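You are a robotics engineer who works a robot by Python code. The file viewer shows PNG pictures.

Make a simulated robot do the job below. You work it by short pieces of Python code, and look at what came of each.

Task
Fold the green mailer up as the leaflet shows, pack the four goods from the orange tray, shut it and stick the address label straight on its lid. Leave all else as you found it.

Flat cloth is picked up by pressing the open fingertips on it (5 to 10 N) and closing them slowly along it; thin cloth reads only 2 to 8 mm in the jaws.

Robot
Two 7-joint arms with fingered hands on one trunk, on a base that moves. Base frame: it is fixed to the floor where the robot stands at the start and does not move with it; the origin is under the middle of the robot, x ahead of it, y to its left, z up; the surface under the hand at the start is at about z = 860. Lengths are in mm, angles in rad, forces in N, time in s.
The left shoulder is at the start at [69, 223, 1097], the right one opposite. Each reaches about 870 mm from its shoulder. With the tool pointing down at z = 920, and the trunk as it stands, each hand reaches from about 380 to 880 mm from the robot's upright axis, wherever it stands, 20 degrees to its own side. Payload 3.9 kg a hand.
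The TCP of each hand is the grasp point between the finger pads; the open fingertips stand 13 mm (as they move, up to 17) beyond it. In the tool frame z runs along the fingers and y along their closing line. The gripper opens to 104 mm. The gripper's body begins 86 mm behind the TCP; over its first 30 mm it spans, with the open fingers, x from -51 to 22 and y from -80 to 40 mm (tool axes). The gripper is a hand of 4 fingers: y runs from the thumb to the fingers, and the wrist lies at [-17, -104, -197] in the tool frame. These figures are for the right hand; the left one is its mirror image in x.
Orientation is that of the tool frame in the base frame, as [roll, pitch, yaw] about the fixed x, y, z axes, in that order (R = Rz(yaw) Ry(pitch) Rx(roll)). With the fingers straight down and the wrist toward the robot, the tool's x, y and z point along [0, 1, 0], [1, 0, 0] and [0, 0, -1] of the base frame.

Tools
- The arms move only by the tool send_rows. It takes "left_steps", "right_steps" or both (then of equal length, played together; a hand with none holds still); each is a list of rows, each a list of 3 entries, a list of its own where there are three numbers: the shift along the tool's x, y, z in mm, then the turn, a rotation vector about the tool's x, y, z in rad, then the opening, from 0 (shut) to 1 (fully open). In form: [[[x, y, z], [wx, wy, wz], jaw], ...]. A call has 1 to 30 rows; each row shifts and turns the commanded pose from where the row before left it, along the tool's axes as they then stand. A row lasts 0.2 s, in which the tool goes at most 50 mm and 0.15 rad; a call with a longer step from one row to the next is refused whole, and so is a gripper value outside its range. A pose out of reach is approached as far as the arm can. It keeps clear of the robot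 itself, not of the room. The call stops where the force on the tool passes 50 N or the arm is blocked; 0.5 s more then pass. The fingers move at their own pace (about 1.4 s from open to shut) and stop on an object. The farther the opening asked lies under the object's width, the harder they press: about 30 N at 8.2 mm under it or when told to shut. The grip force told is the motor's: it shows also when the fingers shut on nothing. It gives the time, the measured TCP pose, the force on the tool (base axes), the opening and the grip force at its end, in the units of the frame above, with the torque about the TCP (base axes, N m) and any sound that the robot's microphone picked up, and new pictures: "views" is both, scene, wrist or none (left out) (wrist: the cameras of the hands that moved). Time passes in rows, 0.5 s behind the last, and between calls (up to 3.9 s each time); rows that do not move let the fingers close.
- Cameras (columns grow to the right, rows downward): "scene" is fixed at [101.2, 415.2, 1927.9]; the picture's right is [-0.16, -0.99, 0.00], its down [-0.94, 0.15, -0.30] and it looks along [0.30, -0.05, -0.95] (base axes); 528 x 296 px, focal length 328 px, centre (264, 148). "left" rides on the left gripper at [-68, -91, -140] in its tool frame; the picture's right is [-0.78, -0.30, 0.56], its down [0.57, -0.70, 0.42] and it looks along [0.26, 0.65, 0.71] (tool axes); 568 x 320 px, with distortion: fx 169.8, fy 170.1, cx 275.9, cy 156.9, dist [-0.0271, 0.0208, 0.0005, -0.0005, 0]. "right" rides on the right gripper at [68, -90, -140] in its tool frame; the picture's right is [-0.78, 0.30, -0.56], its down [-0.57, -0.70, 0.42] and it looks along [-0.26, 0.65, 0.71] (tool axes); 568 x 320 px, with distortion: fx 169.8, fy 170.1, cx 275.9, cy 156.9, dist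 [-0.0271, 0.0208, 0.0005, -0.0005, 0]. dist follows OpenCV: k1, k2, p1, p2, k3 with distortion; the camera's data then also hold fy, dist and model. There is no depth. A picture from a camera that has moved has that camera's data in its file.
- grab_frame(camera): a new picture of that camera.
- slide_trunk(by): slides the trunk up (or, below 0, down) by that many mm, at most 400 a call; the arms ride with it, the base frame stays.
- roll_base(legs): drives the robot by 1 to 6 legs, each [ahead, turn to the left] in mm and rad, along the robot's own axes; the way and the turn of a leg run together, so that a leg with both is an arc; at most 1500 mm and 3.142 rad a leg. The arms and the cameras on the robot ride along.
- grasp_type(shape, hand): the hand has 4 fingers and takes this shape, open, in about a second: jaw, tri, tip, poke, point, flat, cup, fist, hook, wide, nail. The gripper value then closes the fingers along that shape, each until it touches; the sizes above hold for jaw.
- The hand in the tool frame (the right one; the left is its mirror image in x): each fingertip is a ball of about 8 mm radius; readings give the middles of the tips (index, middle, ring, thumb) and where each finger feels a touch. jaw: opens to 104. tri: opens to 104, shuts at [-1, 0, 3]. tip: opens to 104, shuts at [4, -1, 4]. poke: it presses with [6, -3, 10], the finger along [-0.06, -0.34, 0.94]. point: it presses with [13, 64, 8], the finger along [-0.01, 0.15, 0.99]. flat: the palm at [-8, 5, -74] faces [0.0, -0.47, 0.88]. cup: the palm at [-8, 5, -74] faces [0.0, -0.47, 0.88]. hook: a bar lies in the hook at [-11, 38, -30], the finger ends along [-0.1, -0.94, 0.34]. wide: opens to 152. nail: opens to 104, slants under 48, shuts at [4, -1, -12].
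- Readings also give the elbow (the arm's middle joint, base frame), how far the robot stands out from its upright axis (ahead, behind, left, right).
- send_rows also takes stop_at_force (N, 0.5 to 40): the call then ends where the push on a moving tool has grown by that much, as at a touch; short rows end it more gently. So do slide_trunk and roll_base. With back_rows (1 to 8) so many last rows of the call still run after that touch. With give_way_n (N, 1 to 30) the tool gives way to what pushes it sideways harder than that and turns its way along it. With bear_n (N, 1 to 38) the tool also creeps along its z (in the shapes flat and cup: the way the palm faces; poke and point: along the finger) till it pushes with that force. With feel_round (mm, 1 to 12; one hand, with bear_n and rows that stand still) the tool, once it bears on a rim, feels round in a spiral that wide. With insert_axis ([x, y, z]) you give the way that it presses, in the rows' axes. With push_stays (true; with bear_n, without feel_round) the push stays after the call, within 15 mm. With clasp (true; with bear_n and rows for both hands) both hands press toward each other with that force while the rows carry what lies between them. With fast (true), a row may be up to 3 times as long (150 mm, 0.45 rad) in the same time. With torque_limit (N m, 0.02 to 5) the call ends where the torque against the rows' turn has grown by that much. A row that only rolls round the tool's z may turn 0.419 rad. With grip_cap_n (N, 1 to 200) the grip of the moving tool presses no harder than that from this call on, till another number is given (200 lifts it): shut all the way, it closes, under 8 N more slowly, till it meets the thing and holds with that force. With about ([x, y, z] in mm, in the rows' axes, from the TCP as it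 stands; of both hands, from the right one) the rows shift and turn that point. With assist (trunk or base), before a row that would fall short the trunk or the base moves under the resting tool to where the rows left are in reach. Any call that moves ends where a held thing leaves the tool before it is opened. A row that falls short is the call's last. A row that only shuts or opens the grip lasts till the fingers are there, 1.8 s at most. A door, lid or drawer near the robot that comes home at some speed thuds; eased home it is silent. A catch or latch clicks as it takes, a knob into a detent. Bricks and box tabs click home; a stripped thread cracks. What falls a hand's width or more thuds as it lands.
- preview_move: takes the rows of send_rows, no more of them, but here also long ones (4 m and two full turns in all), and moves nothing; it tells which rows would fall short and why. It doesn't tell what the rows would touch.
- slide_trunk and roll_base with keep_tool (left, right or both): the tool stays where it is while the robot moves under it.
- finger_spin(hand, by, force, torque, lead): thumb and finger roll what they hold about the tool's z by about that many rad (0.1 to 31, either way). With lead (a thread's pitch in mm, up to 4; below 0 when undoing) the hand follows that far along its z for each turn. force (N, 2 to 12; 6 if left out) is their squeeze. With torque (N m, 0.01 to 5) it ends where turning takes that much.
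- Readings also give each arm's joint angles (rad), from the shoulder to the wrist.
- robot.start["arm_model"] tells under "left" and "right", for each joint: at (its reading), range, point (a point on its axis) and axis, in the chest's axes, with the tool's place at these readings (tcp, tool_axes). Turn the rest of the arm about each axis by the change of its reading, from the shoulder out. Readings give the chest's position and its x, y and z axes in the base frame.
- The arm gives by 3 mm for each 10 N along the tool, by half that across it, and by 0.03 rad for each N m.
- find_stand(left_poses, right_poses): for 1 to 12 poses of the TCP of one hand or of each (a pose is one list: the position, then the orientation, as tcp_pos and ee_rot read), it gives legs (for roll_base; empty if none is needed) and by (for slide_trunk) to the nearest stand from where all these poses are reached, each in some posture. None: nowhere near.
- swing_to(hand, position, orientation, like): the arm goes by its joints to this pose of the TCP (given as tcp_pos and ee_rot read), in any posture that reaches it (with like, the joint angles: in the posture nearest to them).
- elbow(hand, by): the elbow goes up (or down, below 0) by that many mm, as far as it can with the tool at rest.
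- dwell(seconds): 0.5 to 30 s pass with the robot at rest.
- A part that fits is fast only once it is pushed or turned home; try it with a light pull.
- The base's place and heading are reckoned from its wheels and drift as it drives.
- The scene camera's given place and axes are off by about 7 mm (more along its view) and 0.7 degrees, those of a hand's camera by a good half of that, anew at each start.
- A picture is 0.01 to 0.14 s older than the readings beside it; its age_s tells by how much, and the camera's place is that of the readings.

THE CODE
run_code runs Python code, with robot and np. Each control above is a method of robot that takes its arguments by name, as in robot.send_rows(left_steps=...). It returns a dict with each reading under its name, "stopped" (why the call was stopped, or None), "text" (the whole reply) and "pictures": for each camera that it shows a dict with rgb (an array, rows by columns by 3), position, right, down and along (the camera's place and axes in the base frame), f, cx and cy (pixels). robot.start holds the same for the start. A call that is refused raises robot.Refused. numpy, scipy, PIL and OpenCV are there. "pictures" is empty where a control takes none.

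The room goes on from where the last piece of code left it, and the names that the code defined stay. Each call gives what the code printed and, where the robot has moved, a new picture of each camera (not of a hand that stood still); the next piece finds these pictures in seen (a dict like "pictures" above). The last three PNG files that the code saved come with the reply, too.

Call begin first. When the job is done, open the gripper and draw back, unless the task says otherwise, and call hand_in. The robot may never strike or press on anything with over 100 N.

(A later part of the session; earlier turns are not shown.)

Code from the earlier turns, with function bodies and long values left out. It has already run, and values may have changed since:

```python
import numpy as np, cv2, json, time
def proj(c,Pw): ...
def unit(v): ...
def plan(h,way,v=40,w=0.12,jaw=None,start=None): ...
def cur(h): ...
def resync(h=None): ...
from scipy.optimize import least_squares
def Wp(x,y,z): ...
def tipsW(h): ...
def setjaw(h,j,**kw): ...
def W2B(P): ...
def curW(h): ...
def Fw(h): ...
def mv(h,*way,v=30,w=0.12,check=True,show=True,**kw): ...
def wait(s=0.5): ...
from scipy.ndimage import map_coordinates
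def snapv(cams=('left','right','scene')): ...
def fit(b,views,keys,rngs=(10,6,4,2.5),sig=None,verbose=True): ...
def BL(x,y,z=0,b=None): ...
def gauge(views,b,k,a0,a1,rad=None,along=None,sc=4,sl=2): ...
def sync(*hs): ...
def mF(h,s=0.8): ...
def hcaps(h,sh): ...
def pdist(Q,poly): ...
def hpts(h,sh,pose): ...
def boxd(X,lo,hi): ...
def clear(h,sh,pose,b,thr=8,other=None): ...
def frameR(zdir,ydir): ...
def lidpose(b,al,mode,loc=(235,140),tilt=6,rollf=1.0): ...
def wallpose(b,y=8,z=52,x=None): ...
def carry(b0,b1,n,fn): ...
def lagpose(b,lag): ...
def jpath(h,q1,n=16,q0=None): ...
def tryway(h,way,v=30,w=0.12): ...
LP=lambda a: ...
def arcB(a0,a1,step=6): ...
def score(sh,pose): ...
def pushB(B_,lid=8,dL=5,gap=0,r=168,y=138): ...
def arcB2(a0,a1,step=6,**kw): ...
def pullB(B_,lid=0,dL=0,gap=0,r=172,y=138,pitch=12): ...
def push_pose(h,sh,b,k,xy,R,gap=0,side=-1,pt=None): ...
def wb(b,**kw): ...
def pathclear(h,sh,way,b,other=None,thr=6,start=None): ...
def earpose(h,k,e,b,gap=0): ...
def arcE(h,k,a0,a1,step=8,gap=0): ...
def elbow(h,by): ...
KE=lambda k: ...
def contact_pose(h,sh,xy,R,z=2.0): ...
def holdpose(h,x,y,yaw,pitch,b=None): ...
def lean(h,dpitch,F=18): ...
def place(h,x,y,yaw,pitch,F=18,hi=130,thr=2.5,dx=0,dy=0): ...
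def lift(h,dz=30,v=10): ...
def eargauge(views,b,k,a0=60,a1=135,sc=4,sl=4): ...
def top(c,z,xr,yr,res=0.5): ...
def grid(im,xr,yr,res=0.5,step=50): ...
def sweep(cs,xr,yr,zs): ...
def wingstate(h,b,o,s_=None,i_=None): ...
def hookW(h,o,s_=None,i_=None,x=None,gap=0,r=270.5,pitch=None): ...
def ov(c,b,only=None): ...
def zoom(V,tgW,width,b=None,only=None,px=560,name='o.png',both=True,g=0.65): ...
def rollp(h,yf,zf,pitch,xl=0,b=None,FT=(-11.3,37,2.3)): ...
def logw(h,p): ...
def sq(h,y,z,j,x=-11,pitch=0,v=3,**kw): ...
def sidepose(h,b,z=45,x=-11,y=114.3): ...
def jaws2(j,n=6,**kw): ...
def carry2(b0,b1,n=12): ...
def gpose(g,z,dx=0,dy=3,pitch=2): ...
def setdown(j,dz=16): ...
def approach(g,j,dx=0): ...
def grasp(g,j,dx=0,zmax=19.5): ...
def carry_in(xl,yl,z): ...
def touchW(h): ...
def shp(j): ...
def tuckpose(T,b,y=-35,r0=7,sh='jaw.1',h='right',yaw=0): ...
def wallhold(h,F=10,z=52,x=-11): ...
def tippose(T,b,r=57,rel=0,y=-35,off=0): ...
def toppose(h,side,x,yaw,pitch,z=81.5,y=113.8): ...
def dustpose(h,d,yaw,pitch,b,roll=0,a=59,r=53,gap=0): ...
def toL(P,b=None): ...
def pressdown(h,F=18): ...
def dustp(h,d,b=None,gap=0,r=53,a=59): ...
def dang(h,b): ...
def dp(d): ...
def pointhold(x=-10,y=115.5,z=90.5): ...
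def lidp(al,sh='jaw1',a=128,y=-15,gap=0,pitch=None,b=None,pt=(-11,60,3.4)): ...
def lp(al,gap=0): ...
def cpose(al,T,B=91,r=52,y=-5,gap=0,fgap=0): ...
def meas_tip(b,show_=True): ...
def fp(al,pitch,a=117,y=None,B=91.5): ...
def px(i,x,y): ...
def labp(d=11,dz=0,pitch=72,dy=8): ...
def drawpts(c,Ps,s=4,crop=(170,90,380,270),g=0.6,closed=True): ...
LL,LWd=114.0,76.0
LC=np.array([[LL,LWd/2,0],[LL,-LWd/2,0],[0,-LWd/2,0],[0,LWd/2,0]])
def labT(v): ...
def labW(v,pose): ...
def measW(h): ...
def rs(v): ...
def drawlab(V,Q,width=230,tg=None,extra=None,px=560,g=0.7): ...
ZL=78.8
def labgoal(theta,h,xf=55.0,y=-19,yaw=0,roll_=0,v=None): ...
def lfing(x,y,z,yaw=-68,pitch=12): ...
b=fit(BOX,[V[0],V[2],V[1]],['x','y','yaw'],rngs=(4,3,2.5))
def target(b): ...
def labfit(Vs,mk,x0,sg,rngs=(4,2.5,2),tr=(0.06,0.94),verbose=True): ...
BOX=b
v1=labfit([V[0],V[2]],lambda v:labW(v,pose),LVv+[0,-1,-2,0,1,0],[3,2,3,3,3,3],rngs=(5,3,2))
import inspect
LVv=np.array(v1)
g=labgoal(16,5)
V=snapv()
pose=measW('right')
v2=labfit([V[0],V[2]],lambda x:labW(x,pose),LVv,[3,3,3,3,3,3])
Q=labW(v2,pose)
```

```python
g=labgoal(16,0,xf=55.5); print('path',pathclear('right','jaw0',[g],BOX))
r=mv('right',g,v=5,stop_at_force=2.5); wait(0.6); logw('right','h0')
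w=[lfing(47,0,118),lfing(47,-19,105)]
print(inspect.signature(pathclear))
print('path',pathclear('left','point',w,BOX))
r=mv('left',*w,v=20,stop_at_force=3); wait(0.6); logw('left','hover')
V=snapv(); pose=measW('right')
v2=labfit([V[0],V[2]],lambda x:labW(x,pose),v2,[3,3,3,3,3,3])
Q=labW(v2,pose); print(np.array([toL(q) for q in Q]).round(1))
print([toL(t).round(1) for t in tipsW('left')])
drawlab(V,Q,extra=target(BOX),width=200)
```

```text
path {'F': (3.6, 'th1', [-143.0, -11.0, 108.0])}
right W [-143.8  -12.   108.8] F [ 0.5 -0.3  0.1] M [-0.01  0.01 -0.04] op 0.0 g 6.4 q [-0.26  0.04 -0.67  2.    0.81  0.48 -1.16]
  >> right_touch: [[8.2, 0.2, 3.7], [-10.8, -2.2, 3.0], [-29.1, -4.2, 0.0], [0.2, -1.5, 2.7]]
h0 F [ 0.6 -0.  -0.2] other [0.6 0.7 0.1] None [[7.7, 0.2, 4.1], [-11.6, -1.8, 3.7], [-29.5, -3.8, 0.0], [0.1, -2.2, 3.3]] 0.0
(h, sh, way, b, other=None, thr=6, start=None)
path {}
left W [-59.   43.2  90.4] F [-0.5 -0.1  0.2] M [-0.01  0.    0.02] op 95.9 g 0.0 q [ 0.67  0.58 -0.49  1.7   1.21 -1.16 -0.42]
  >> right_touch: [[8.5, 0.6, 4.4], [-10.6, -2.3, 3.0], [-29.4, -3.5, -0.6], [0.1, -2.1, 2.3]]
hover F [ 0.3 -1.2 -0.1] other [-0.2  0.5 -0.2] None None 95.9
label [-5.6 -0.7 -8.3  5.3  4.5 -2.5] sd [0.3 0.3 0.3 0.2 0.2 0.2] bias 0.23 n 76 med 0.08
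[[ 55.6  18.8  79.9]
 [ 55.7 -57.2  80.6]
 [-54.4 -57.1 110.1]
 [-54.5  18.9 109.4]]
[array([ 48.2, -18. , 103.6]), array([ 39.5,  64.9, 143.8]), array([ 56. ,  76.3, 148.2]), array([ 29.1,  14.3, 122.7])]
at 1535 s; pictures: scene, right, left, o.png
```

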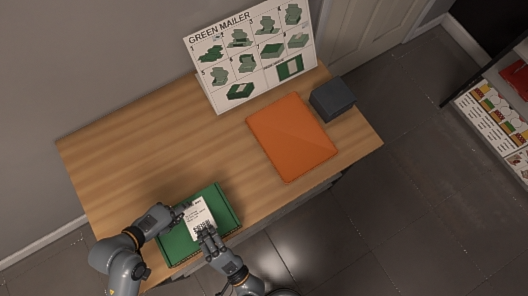

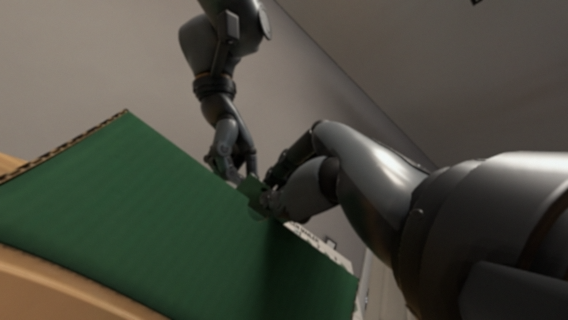

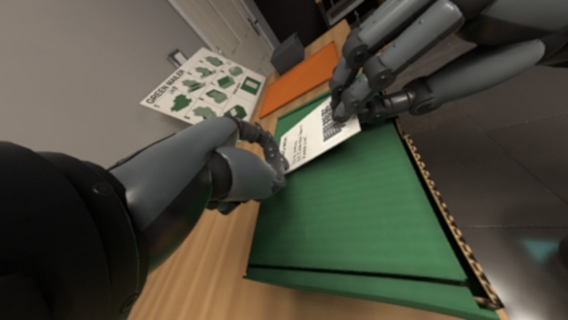

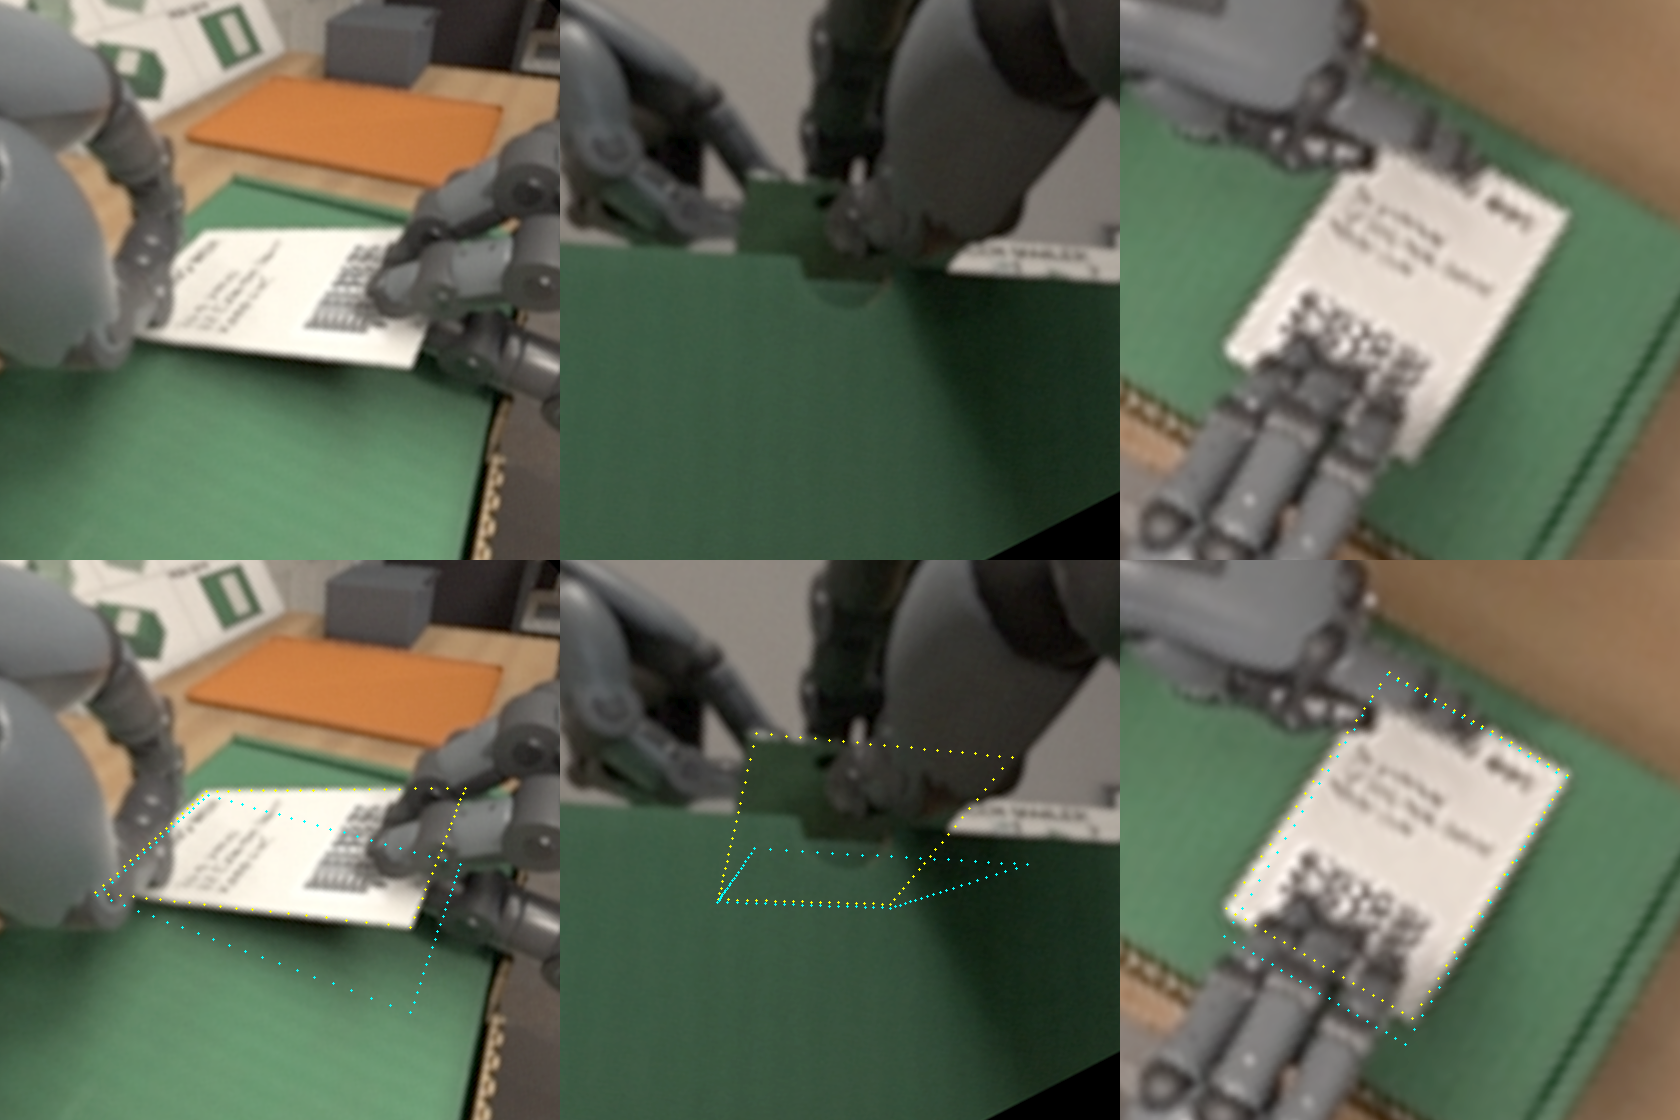

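```python
r=mv('left',lfing(45,-20,95),v=10,stop_at_force=2,show=False); print(r['stopped'])
r=mv('left',lfing(45,-20,85),v=3,stop_at_force=1.5,show=False); print(r['stopped']); wait(0.6); logw('left','touch')
print([toL(t).round(1) for t in tipsW('left')], Fw('right'))
V=snapv(); pose=measW('right')
v3=labfit([V[0],V[2]],lambda x:labW(x,pose),v2,[3,3,3,3,3,3])
Q=labW(v3,pose); print(np.array([toL(q) for q in Q]).round(1))
drawlab(V,Q,extra=target(BOX),width=200)
```

```text
None
left W [-62.6  43.4  78. ] F [0.4 0.  1.2] M [-0.09  0.01  0.  ] op 0.2 g 0.0 q [ 0.64  0.57 -0.51  1.7   1.19 -1.13 -0.43]
  stopped: stopped in row 4 (left hand): the force on the tool changed by as much as was asked; the commanded pose now lies on the row's line, as far along as the tool got
  >> left_touch: [[-13.9, 61.4, 5.3], -, -, -]
  >> right_touch: [[8.0, -0.1, 4.6], [-10.1, -3.0, 2.9], [-29.0, -4.4, 0.2], [0.0, -2.1, 2.9]]
stopped in row 4 (left hand): the force on the tool changed by as much as was asked; the commanded pose now lies on the row's line, as far along as the tool got
touch F [-0.7 -0.5  1.1] other [ 0.1 -0.3  0.3] None [[-15.2, 61.0, 6.0], None, None, None] 0.2
[array([ 44.5, -18.1,  91.3]), array([ 36. ,  64.9, 131.3]), array([ 52.5,  76.3, 135.6]), array([ 25.5,  14.3, 110.3])] [ 0.107 -0.262  0.3  ]
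label [-5.6  0.  -8.2  5.4  4.6 -2.8] sd [0.3 0.3 0.3 0.2 0.3 0.3] bias 0.17 n 62 med 0.08
[[ 55.8  18.4  80.5]
 [ 55.6 -57.6  81.1]
 [-54.5 -57.  110.9]
 [-54.2  19.  110.2]]
at 1538 s; pictures: scene, left, o.png
```

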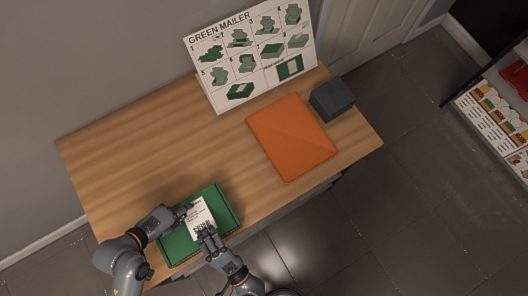

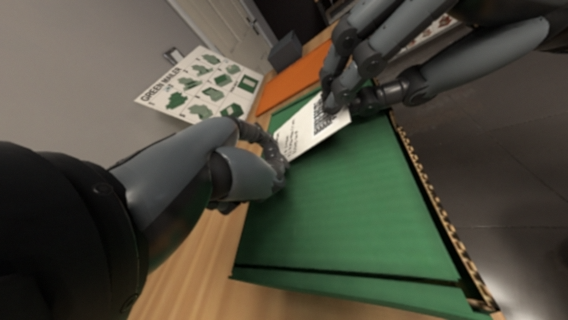

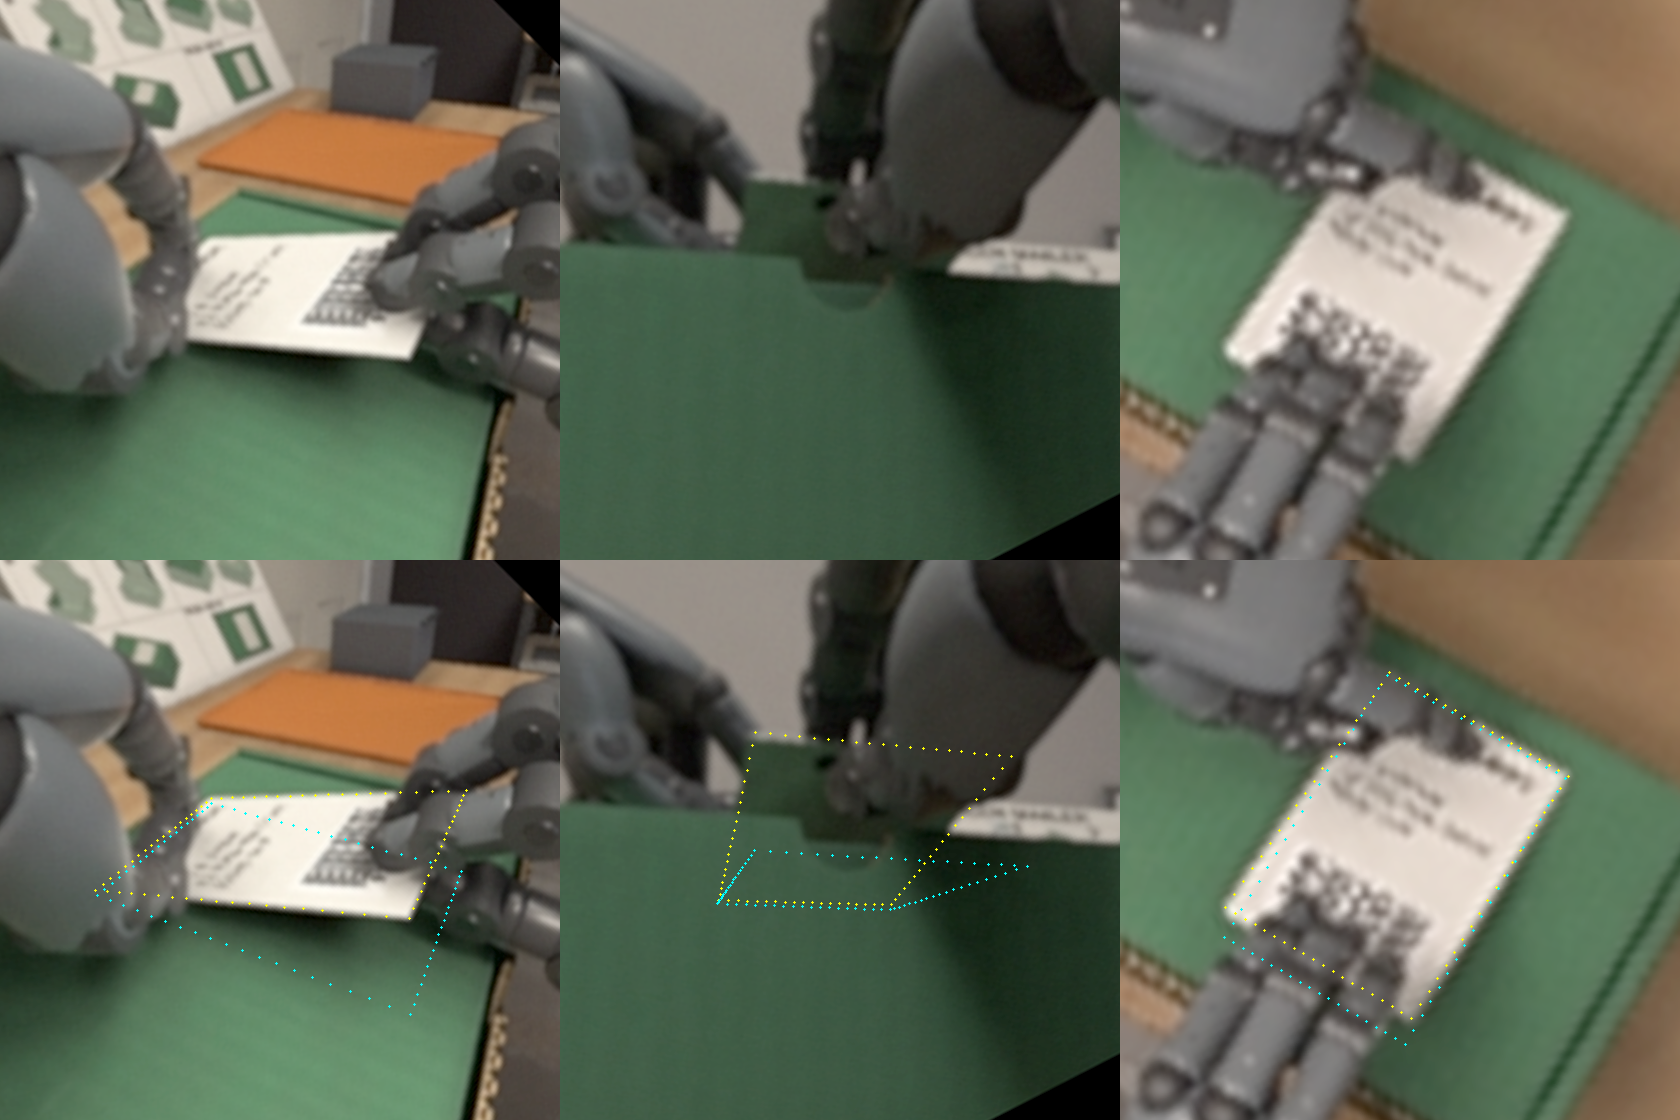

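```python
pressdown('left',2); logw('left','pin')
p,R=curW('right')
r=mv('right',(Wp(*(p+[0,0,2.5])),R,0.08),v=5,show=False) if False else None
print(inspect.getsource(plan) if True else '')
print([toL(t).round(1) for t in tipsW('left')],[toL(t).round(1) for t in tipsW('right')])
print(g[1].round(3), curW('right')[1].round(3), cur('right')[1].round(3))
```

```text
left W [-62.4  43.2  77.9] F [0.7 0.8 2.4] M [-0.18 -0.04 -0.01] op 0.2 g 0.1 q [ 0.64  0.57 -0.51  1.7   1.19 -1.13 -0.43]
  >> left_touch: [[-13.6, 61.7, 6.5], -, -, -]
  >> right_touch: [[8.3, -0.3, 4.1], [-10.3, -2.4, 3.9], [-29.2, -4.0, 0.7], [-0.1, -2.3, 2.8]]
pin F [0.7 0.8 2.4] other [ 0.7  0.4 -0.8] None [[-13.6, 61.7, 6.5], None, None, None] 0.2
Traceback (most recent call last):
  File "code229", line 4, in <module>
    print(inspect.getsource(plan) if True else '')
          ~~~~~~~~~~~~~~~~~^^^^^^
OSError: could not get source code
at 1540 s; pictures: scene
```

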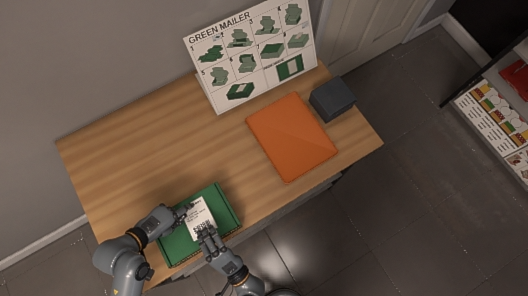

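```python
p,R=curW('right')
r=mv('right',(p+[0,0,2.0],R,0.08),v=5); wait(1.0); logw('right','open')
print([toL(t).round(1) for t in tipsW('left')],[toL(t).round(1) for t in tipsW('right')])
V=snapv(); pose=measW('right')
v4=labfit([V[0],V[2]],lambda x:labW(x,pose),v3,[3,3,3,3,3,3])
Q=labW(v4,pose); print(np.array([toL(q) for q in Q]).round(1))
drawlab(V,Q,extra=target(BOX),width=200)
```

```text
right W [-143.7   -9.9  110.9] F [ 0.3  0.1 -0.3] M [ 0.02 -0.01  0.  ] op 0.7 g 0.1 q [-0.26  0.04 -0.67  2.    0.81  0.47 -1.17]
  >> left_touch: [[-13.8, 59.9, 5.7], -, -, -]
open F [ 0.8 -0.2  0.2] other [-0.1  0.3  1.3] None None 6.9
[array([ 45.2, -18. ,  92.6]), array([ 35.8,  65.5, 131.4]), array([ 52.3,  76.9, 135.7]), array([ 25.5,  14.9, 110.4])] [array([-41.1,  -1.9, 119.7]), array([-40.1, -20.9, 120.6]), array([-43. , -40. , 121.5]), array([-46. , -12.1,  97.7])]
label [-7.3 -4.  -8.2  5.6  4.  -2.6] sd [0.3 0.3 0.3 0.2 0.3 0.3] bias 0.20 n 65 med 0.07
[[ 55.1  18.7  80.4]
 [ 54.9 -57.3  80.8]
 [-55.4 -56.8 109.4]
 [-55.2  19.2 109. ]]
at 1541 s; pictures: scene, right, o.png
```

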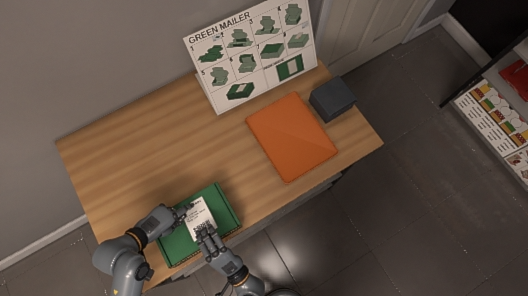

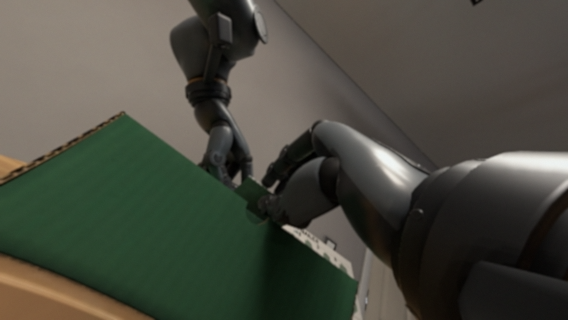

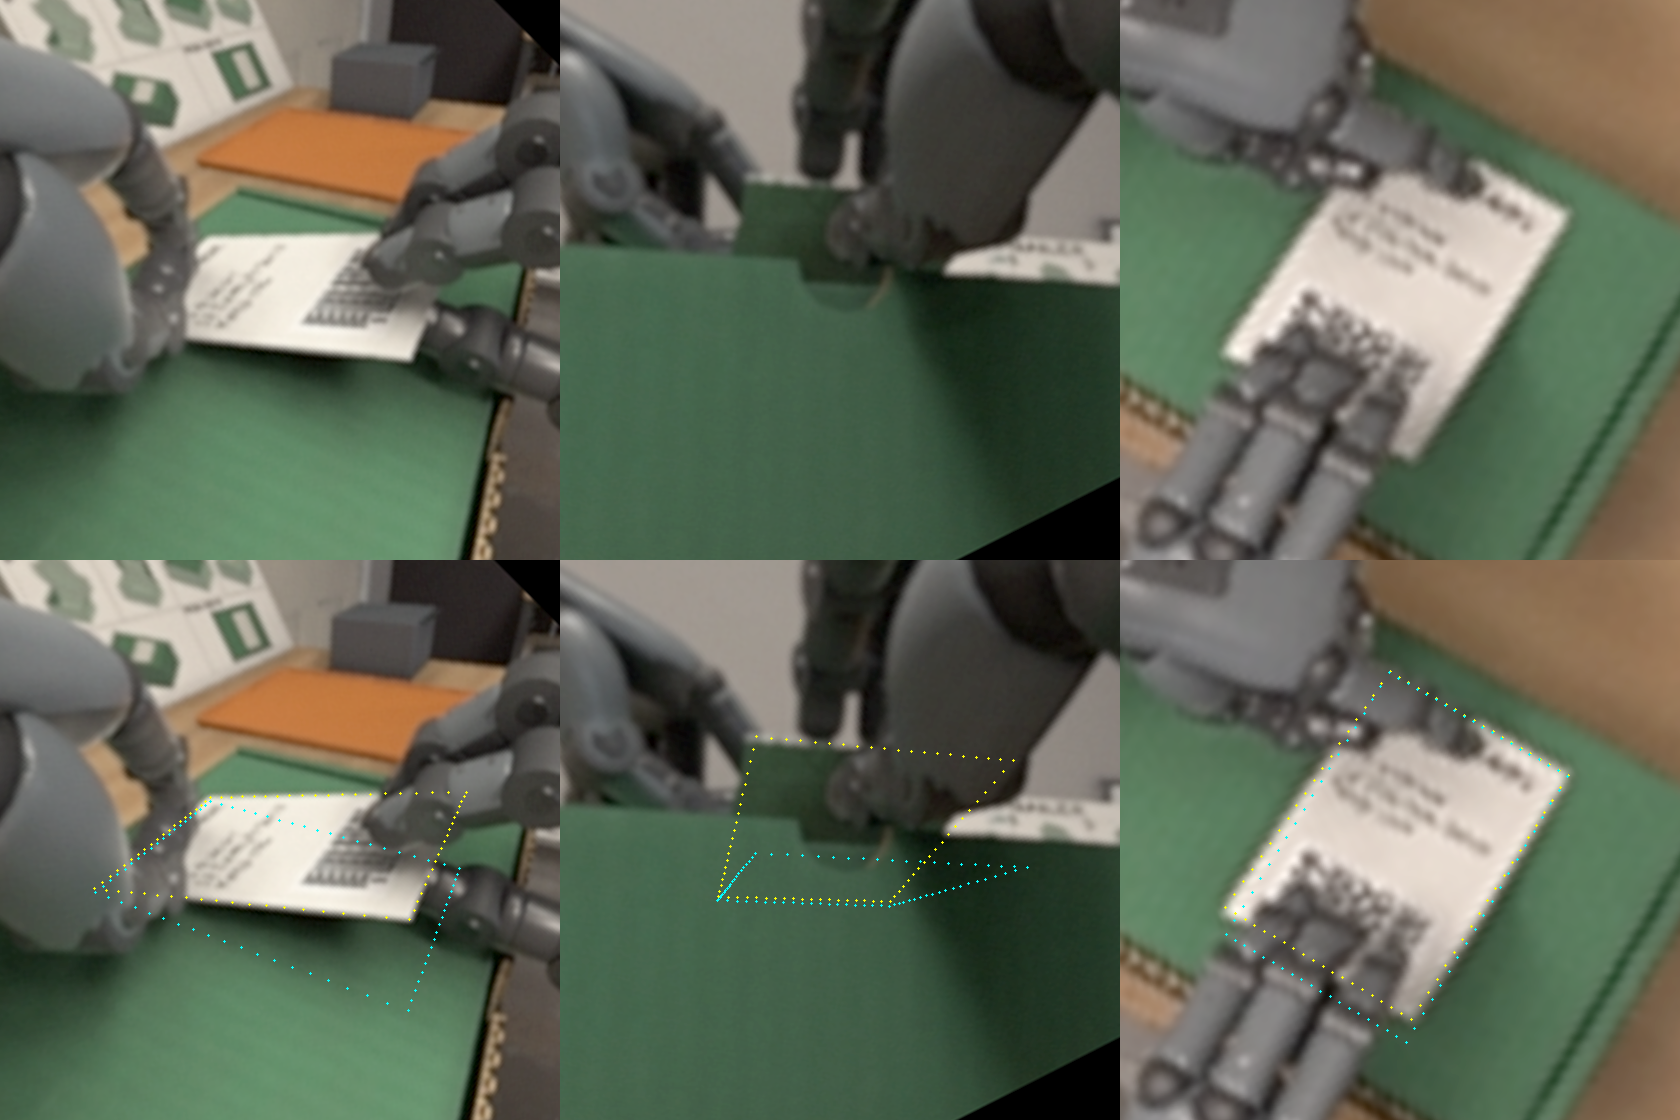

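```python
p,R=curW('right')
d=BL(-1,0,0)-BL(0,0,0)
w=[(p+d*10+[0,0,-1],R),(p+d*32+[0,0,-3],R)]
print(pathclear('right','jaw0',w,BOX))
r=mv('right',*w,v=6); wait(1.0); logw('right','back')
print([toL(t).round(1) for t in tipsW('left')],[toL(t).round(1) for t in tipsW('right')])
V=snapv()
def flatlab(x,b=None):
    b=BOX if b is None else b
    c,s=np.cos(np.radians(x[2])),np.sin(np.radians(x[2])); out=[]
    for u,v_ in [(57,38),(57,-38),(-57,-38),(-57,38)]:
        out.append(BL(x[0]+c*u-s*v_,x[1]+s*u+c*v_,x[3]+u*np.tan(np.radians(x[4])),b))
    return np.array(out)
xl=labfit([V[0],V[2]],flatlab,[-2,-19,0,79,1],[4,4,4,2,1])
Q=flatlab(xl); print(np.array([toL(q) for q in Q]).round(1))
drawlab(V,Q,extra=target(BOX),width=240)
```

```text
{}
right W [-176.7  -11.2  106.3] F [-0.1 -1.1 -0.1] M [ 0.    0.01 -0.03] op 7.8 g 0.1 q [-0.35  0.09 -0.73  2.06  0.78  0.52 -1.16]
  >> left_touch: [[-12.5, 62.6, 6.7], -, -, -]
back F [-0.3  0.2  1. ] other [-0.5  1.1  2.5] None None 8.8
[array([ 46.4, -17.9,  85.2]), array([ 37.2,  65.5, 124.3]), array([ 53.7,  76.9, 128.7]), array([ 26.8,  15. , 103.2])] [array([-74.6,  -3.4, 116.6]), array([-72.8, -21.9, 118.2]), array([-75.7, -41.8, 121.9]), array([-78.9, -13.5,  92.7])]
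label [ -2.7 -18.5  -0.3  79.6   1.6] sd [0.2 0.2 0.2 0.2 0.3] bias 0.27 n 81 med 0.06
[[ 54.5  19.2  81.2]
 [ 54.1 -56.8  81.2]
 [-59.9 -56.2  77.9]
 [-59.5  19.8  77.9]]
at 1544 s; pictures: scene, right, left, o.png
```

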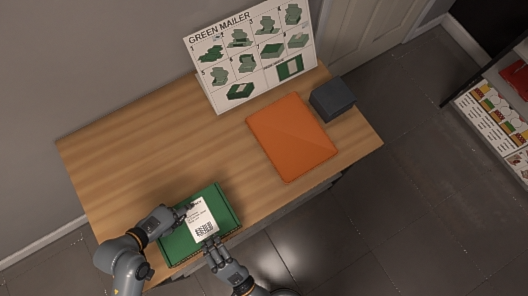

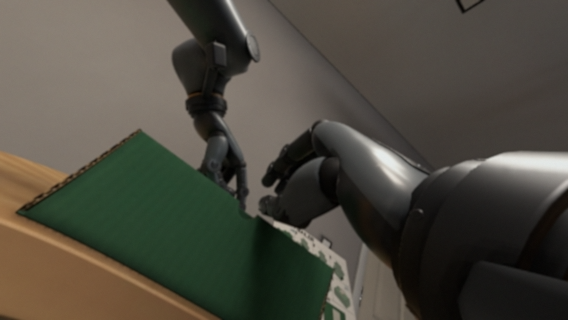

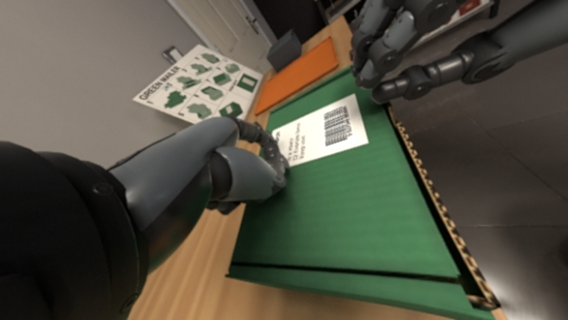

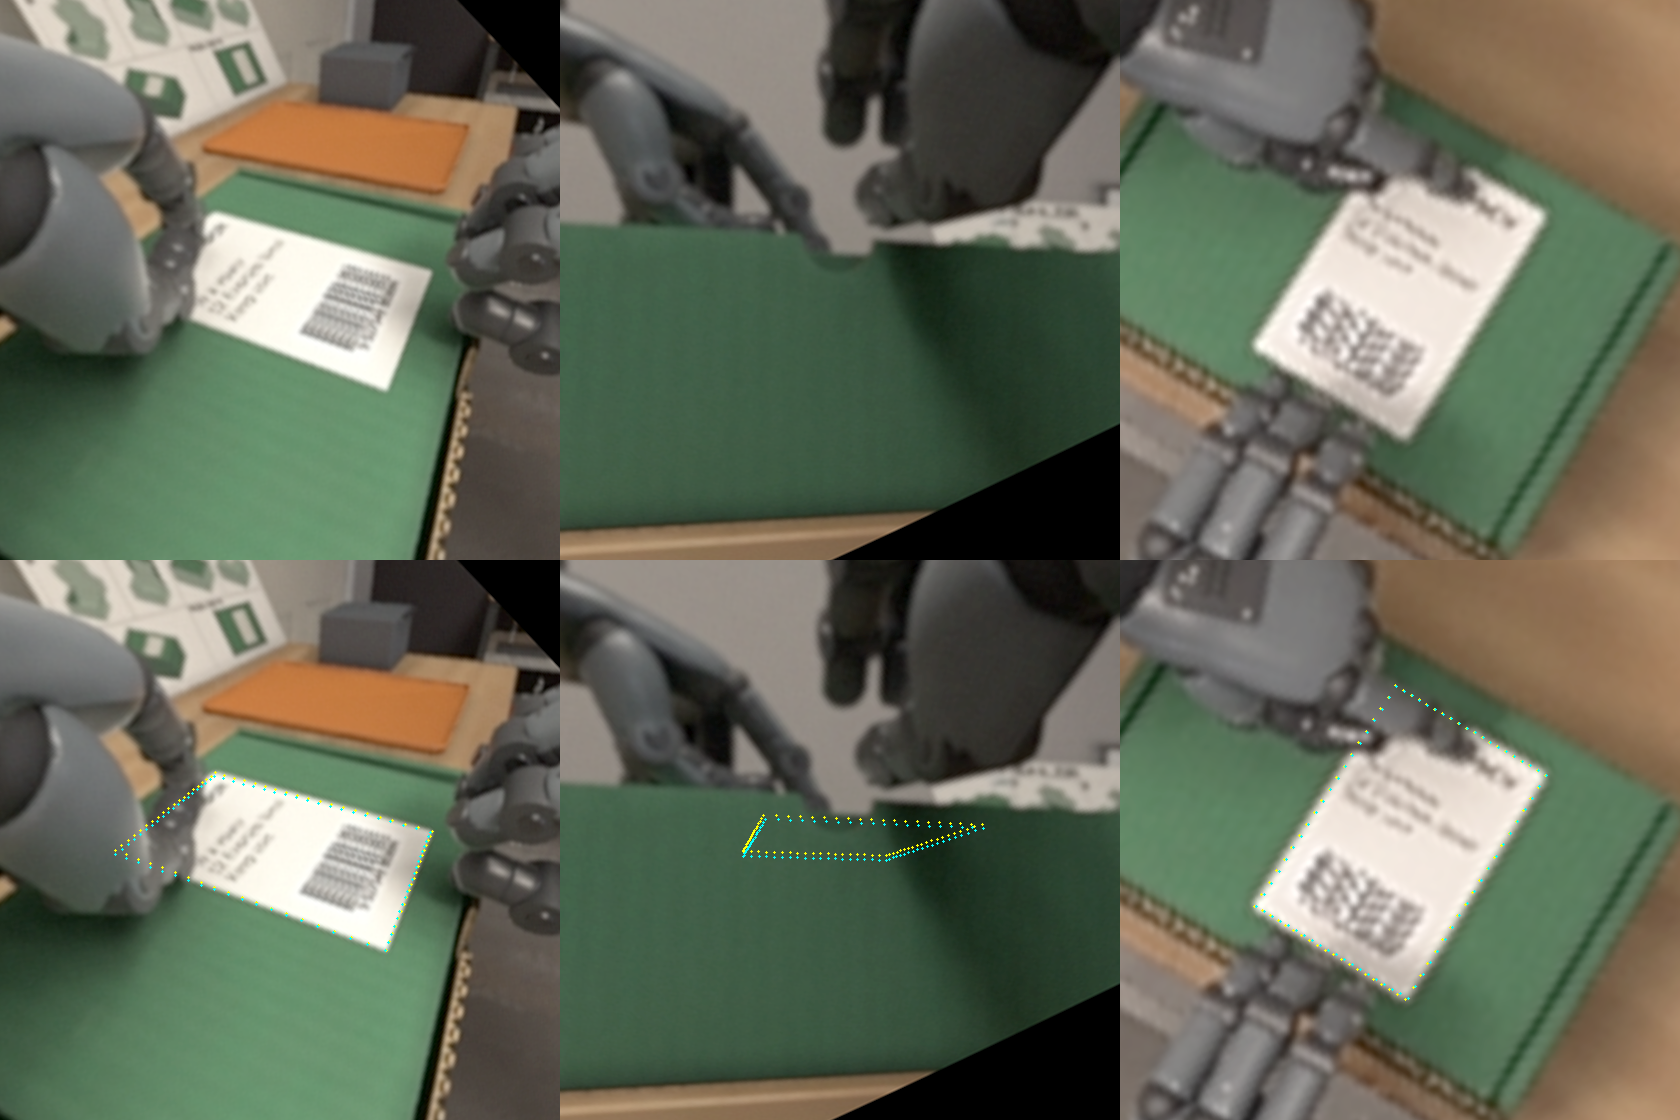

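```python
p,R=curW('right')
r=mv('right',(p+d*45+[0,0,15],R),v=30,show=False); print(r['stopped'])
pressdown('left',5); wait(1.0); logw('left','press far'); print(toL(tipsW('left')[0]).round(1))
r=lift('left',14); print(toL(tipsW('left')[0]).round(1))
w=[lfing(-3,-20,98)]
print(pathclear('left','point',w,BOX))
r=mv('left',*w,v=25,stop_at_force=3,show=False); print(r['stopped'])
r=mv('left',lfing(-3,-20,80),v=5,stop_at_force=1.5,show=False); print(r['stopped']); logw('left','touch mid'); print(toL(tipsW('left')[0]).round(1))
pressdown('left',5); wait(1.0); logw('left','press mid'); print(toL(tipsW('left')[0]).round(1))
V=snapv()
xl=labfit([V[0],V[2]],flatlab,xl,[4,4,4,2,1])
Q=flatlab(xl); print(np.array([toL(q) for q in Q]).round(1))
drawlab(V,Q,extra=target(BOX),width=300)
```

```text
None
left W [-63.   42.6  71.3] F [-0.2  1.8  5.8] M [-0.35 -0.14  0.01] op 0.0 g 0.0 q [ 0.63  0.56 -0.51  1.69  1.19 -1.12 -0.44]
  >> left_touch: [[-13.3, 62.1, 5.4], -, -, -]
press far F [ 0.7 -0.7  3.4] other [-0.5  0.3  0.9] None [[-12.9, 62.2, 4.8], None, None, None] 96.2
[ 44.2 -19.1  85.2]
[ 45.7 -19.3  95.8]
{}
None
left W [-111.    42.8   72.5] F [-0.2  0.1  0.7] M [-0.01 -0.01  0.01] op 0.1 g 0.1 q [ 0.52  0.62 -0.51  1.9   1.14 -1.14 -0.35]
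  stopped: stopped in row 4 (left hand): the force on the tool changed by as much as was asked; the commanded pose now lies on the row's line, as far along as the tool got
  >> left_touch: [[-12.5, 62.2, 6.2], -, -, -]
stopped in row 4 (left hand): the force on the tool changed by as much as was asked; the commanded pose now lies on the row's line, as far along as the tool got
touch mid F [-0.2  0.1  0.7] other [-0.8  0.9  0. ] stopped in row 4 (left hand): the force on the tool changed by as much as was asked; the commanded pose now lies on the row's line, as far along as the tool got [[-12.5, 62.2, 6.2], None, None, None] 0.1
[ -3.5 -20.5  84.7]
left W [-110.4   44.6   70.6] F [0.7 0.3 4.2] M [-0.26 -0.08  0.01] op 0.1 g 0.0 q [ 0.52  0.62 -0.51  1.9   1.14 -1.13 -0.35]
  >> left_touch: [[-12.1, 62.2, 4.7], -, -, -]
press mid F [-0.1  0.1  4.7] other [0.  0.5 0.8] None [[-13.3, 62.1, 4.6], None, None, None] 95.9
[ -2.3 -17.9  84.1]
label [ -2.5 -18.7  -0.1  80.4   1.5] sd [0.2 0.3 0.2 0.2 0.2] bias 0.18 n 97 med 0.09
[[ 54.6  19.2  81.8]
 [ 54.4 -56.8  81.8]
 [-59.6 -56.5  78.9]
 [-59.4  19.5  78.9]]
at 1555 s; pictures: scene, right, left, o.png
```

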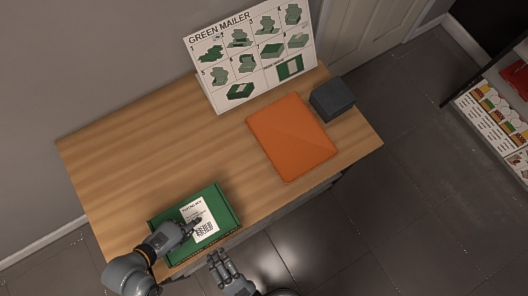

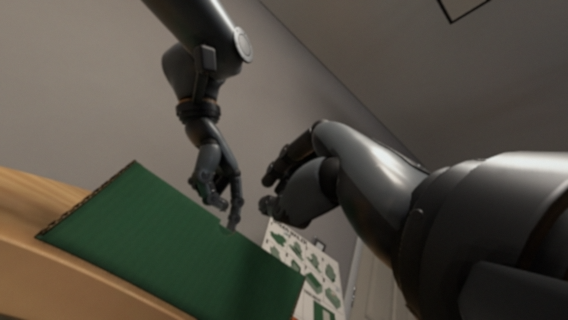

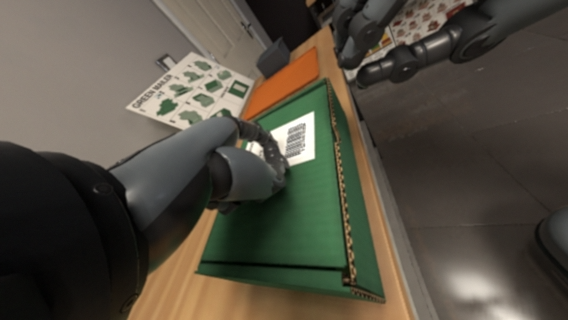

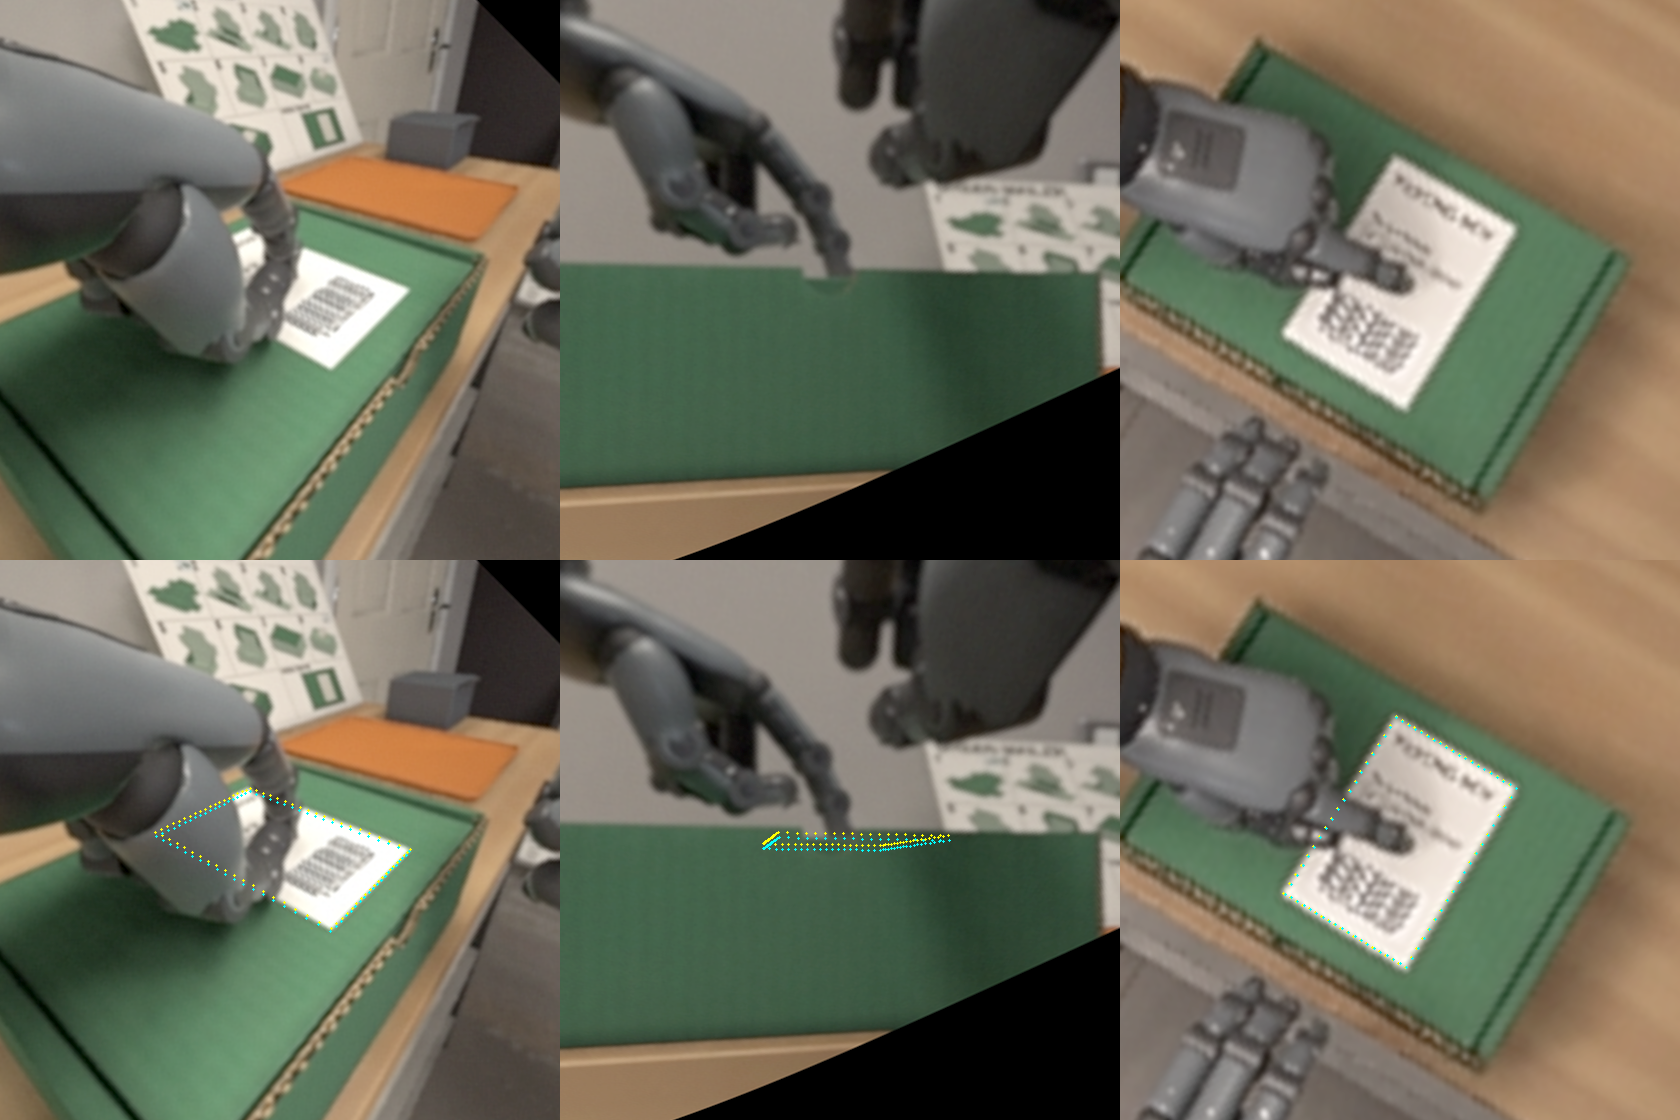

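```python
def dab(x,y,F=6):
    w=[lfing(x,y-1,96)]
    pc=pathclear('left','point',w,BOX,thr=3)
    r=mv('left',*w,v=35,stop_at_force=4,show=False)
    if r['stopped']: print('early stop',r['stopped']); return False
    r=mv('left',lfing(x,y-1,78),v=8,stop_at_force=1.5,show=False)
    if not r['stopped']: print('no touch'); return False
    resync('left'); R=cur('left')[1]
    import io,contextlib
    with contextlib.redirect_stdout(io.StringIO()) as f:
        pressdown('left',F); wait(0.6)
    s=[l for l in f.getvalue().split('\n') if 'sound' in l or 'stopped' in l]
    print((x,y),pc,'tip',toL(tipsW('left')[0]).round(1),'F',Fw('left').round(1),s)
    lift('left',13,v=20); return True
import io,contextlib
lift('left',13,v=20)
for xy in [(-3,-47),(43,-47),(43,9),(-3,9)]:
    with contextlib.redirect_stdout(io.StringIO()) as f: ok=dab(*xy)
    print([l for l in f.getvalue().split('\n') if l.startswith('(') or 'sound' in l or 'early' in l or 'no touch' in l])
    if not ok: break
V=snapv()
xl=labfit([V[0],V[2]],flatlab,xl,[4,4,4,2,1])
Q=flatlab(xl); print(np.array([toL(q) for q in Q]).round(1))
drawlab(V,Q,extra=target(BOX),width=300)
```

```text
['(-3, -47) {} tip [ -3.2 -47.7  83.8] F [-0.2  0.4  6.5] []']
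['(43, -47) {} tip [ 41.1 -47.4  84.4] F [-0.4  0.1  5.3] []']
['(43, 9) {} tip [39.4  6.4 83.9] F [0.  1.1 5.3] []']
['(-3, 9) {} tip [-3.9  9.4 84.5] F [ 0.5 -0.   6.4] []']
label [ -2.2 -18.3  -0.2  78.7   1.7] sd [0.2 0.2 0.2 0.2 0.2] bias 0.24 n 111 med 0.10
[[ 55.   19.4  80.4]
 [ 54.7 -56.6  80.4]
 [-59.3 -56.1  77.1]
 [-59.   19.9  77.1]]
at 1584 s; pictures: scene, left, o.png
```

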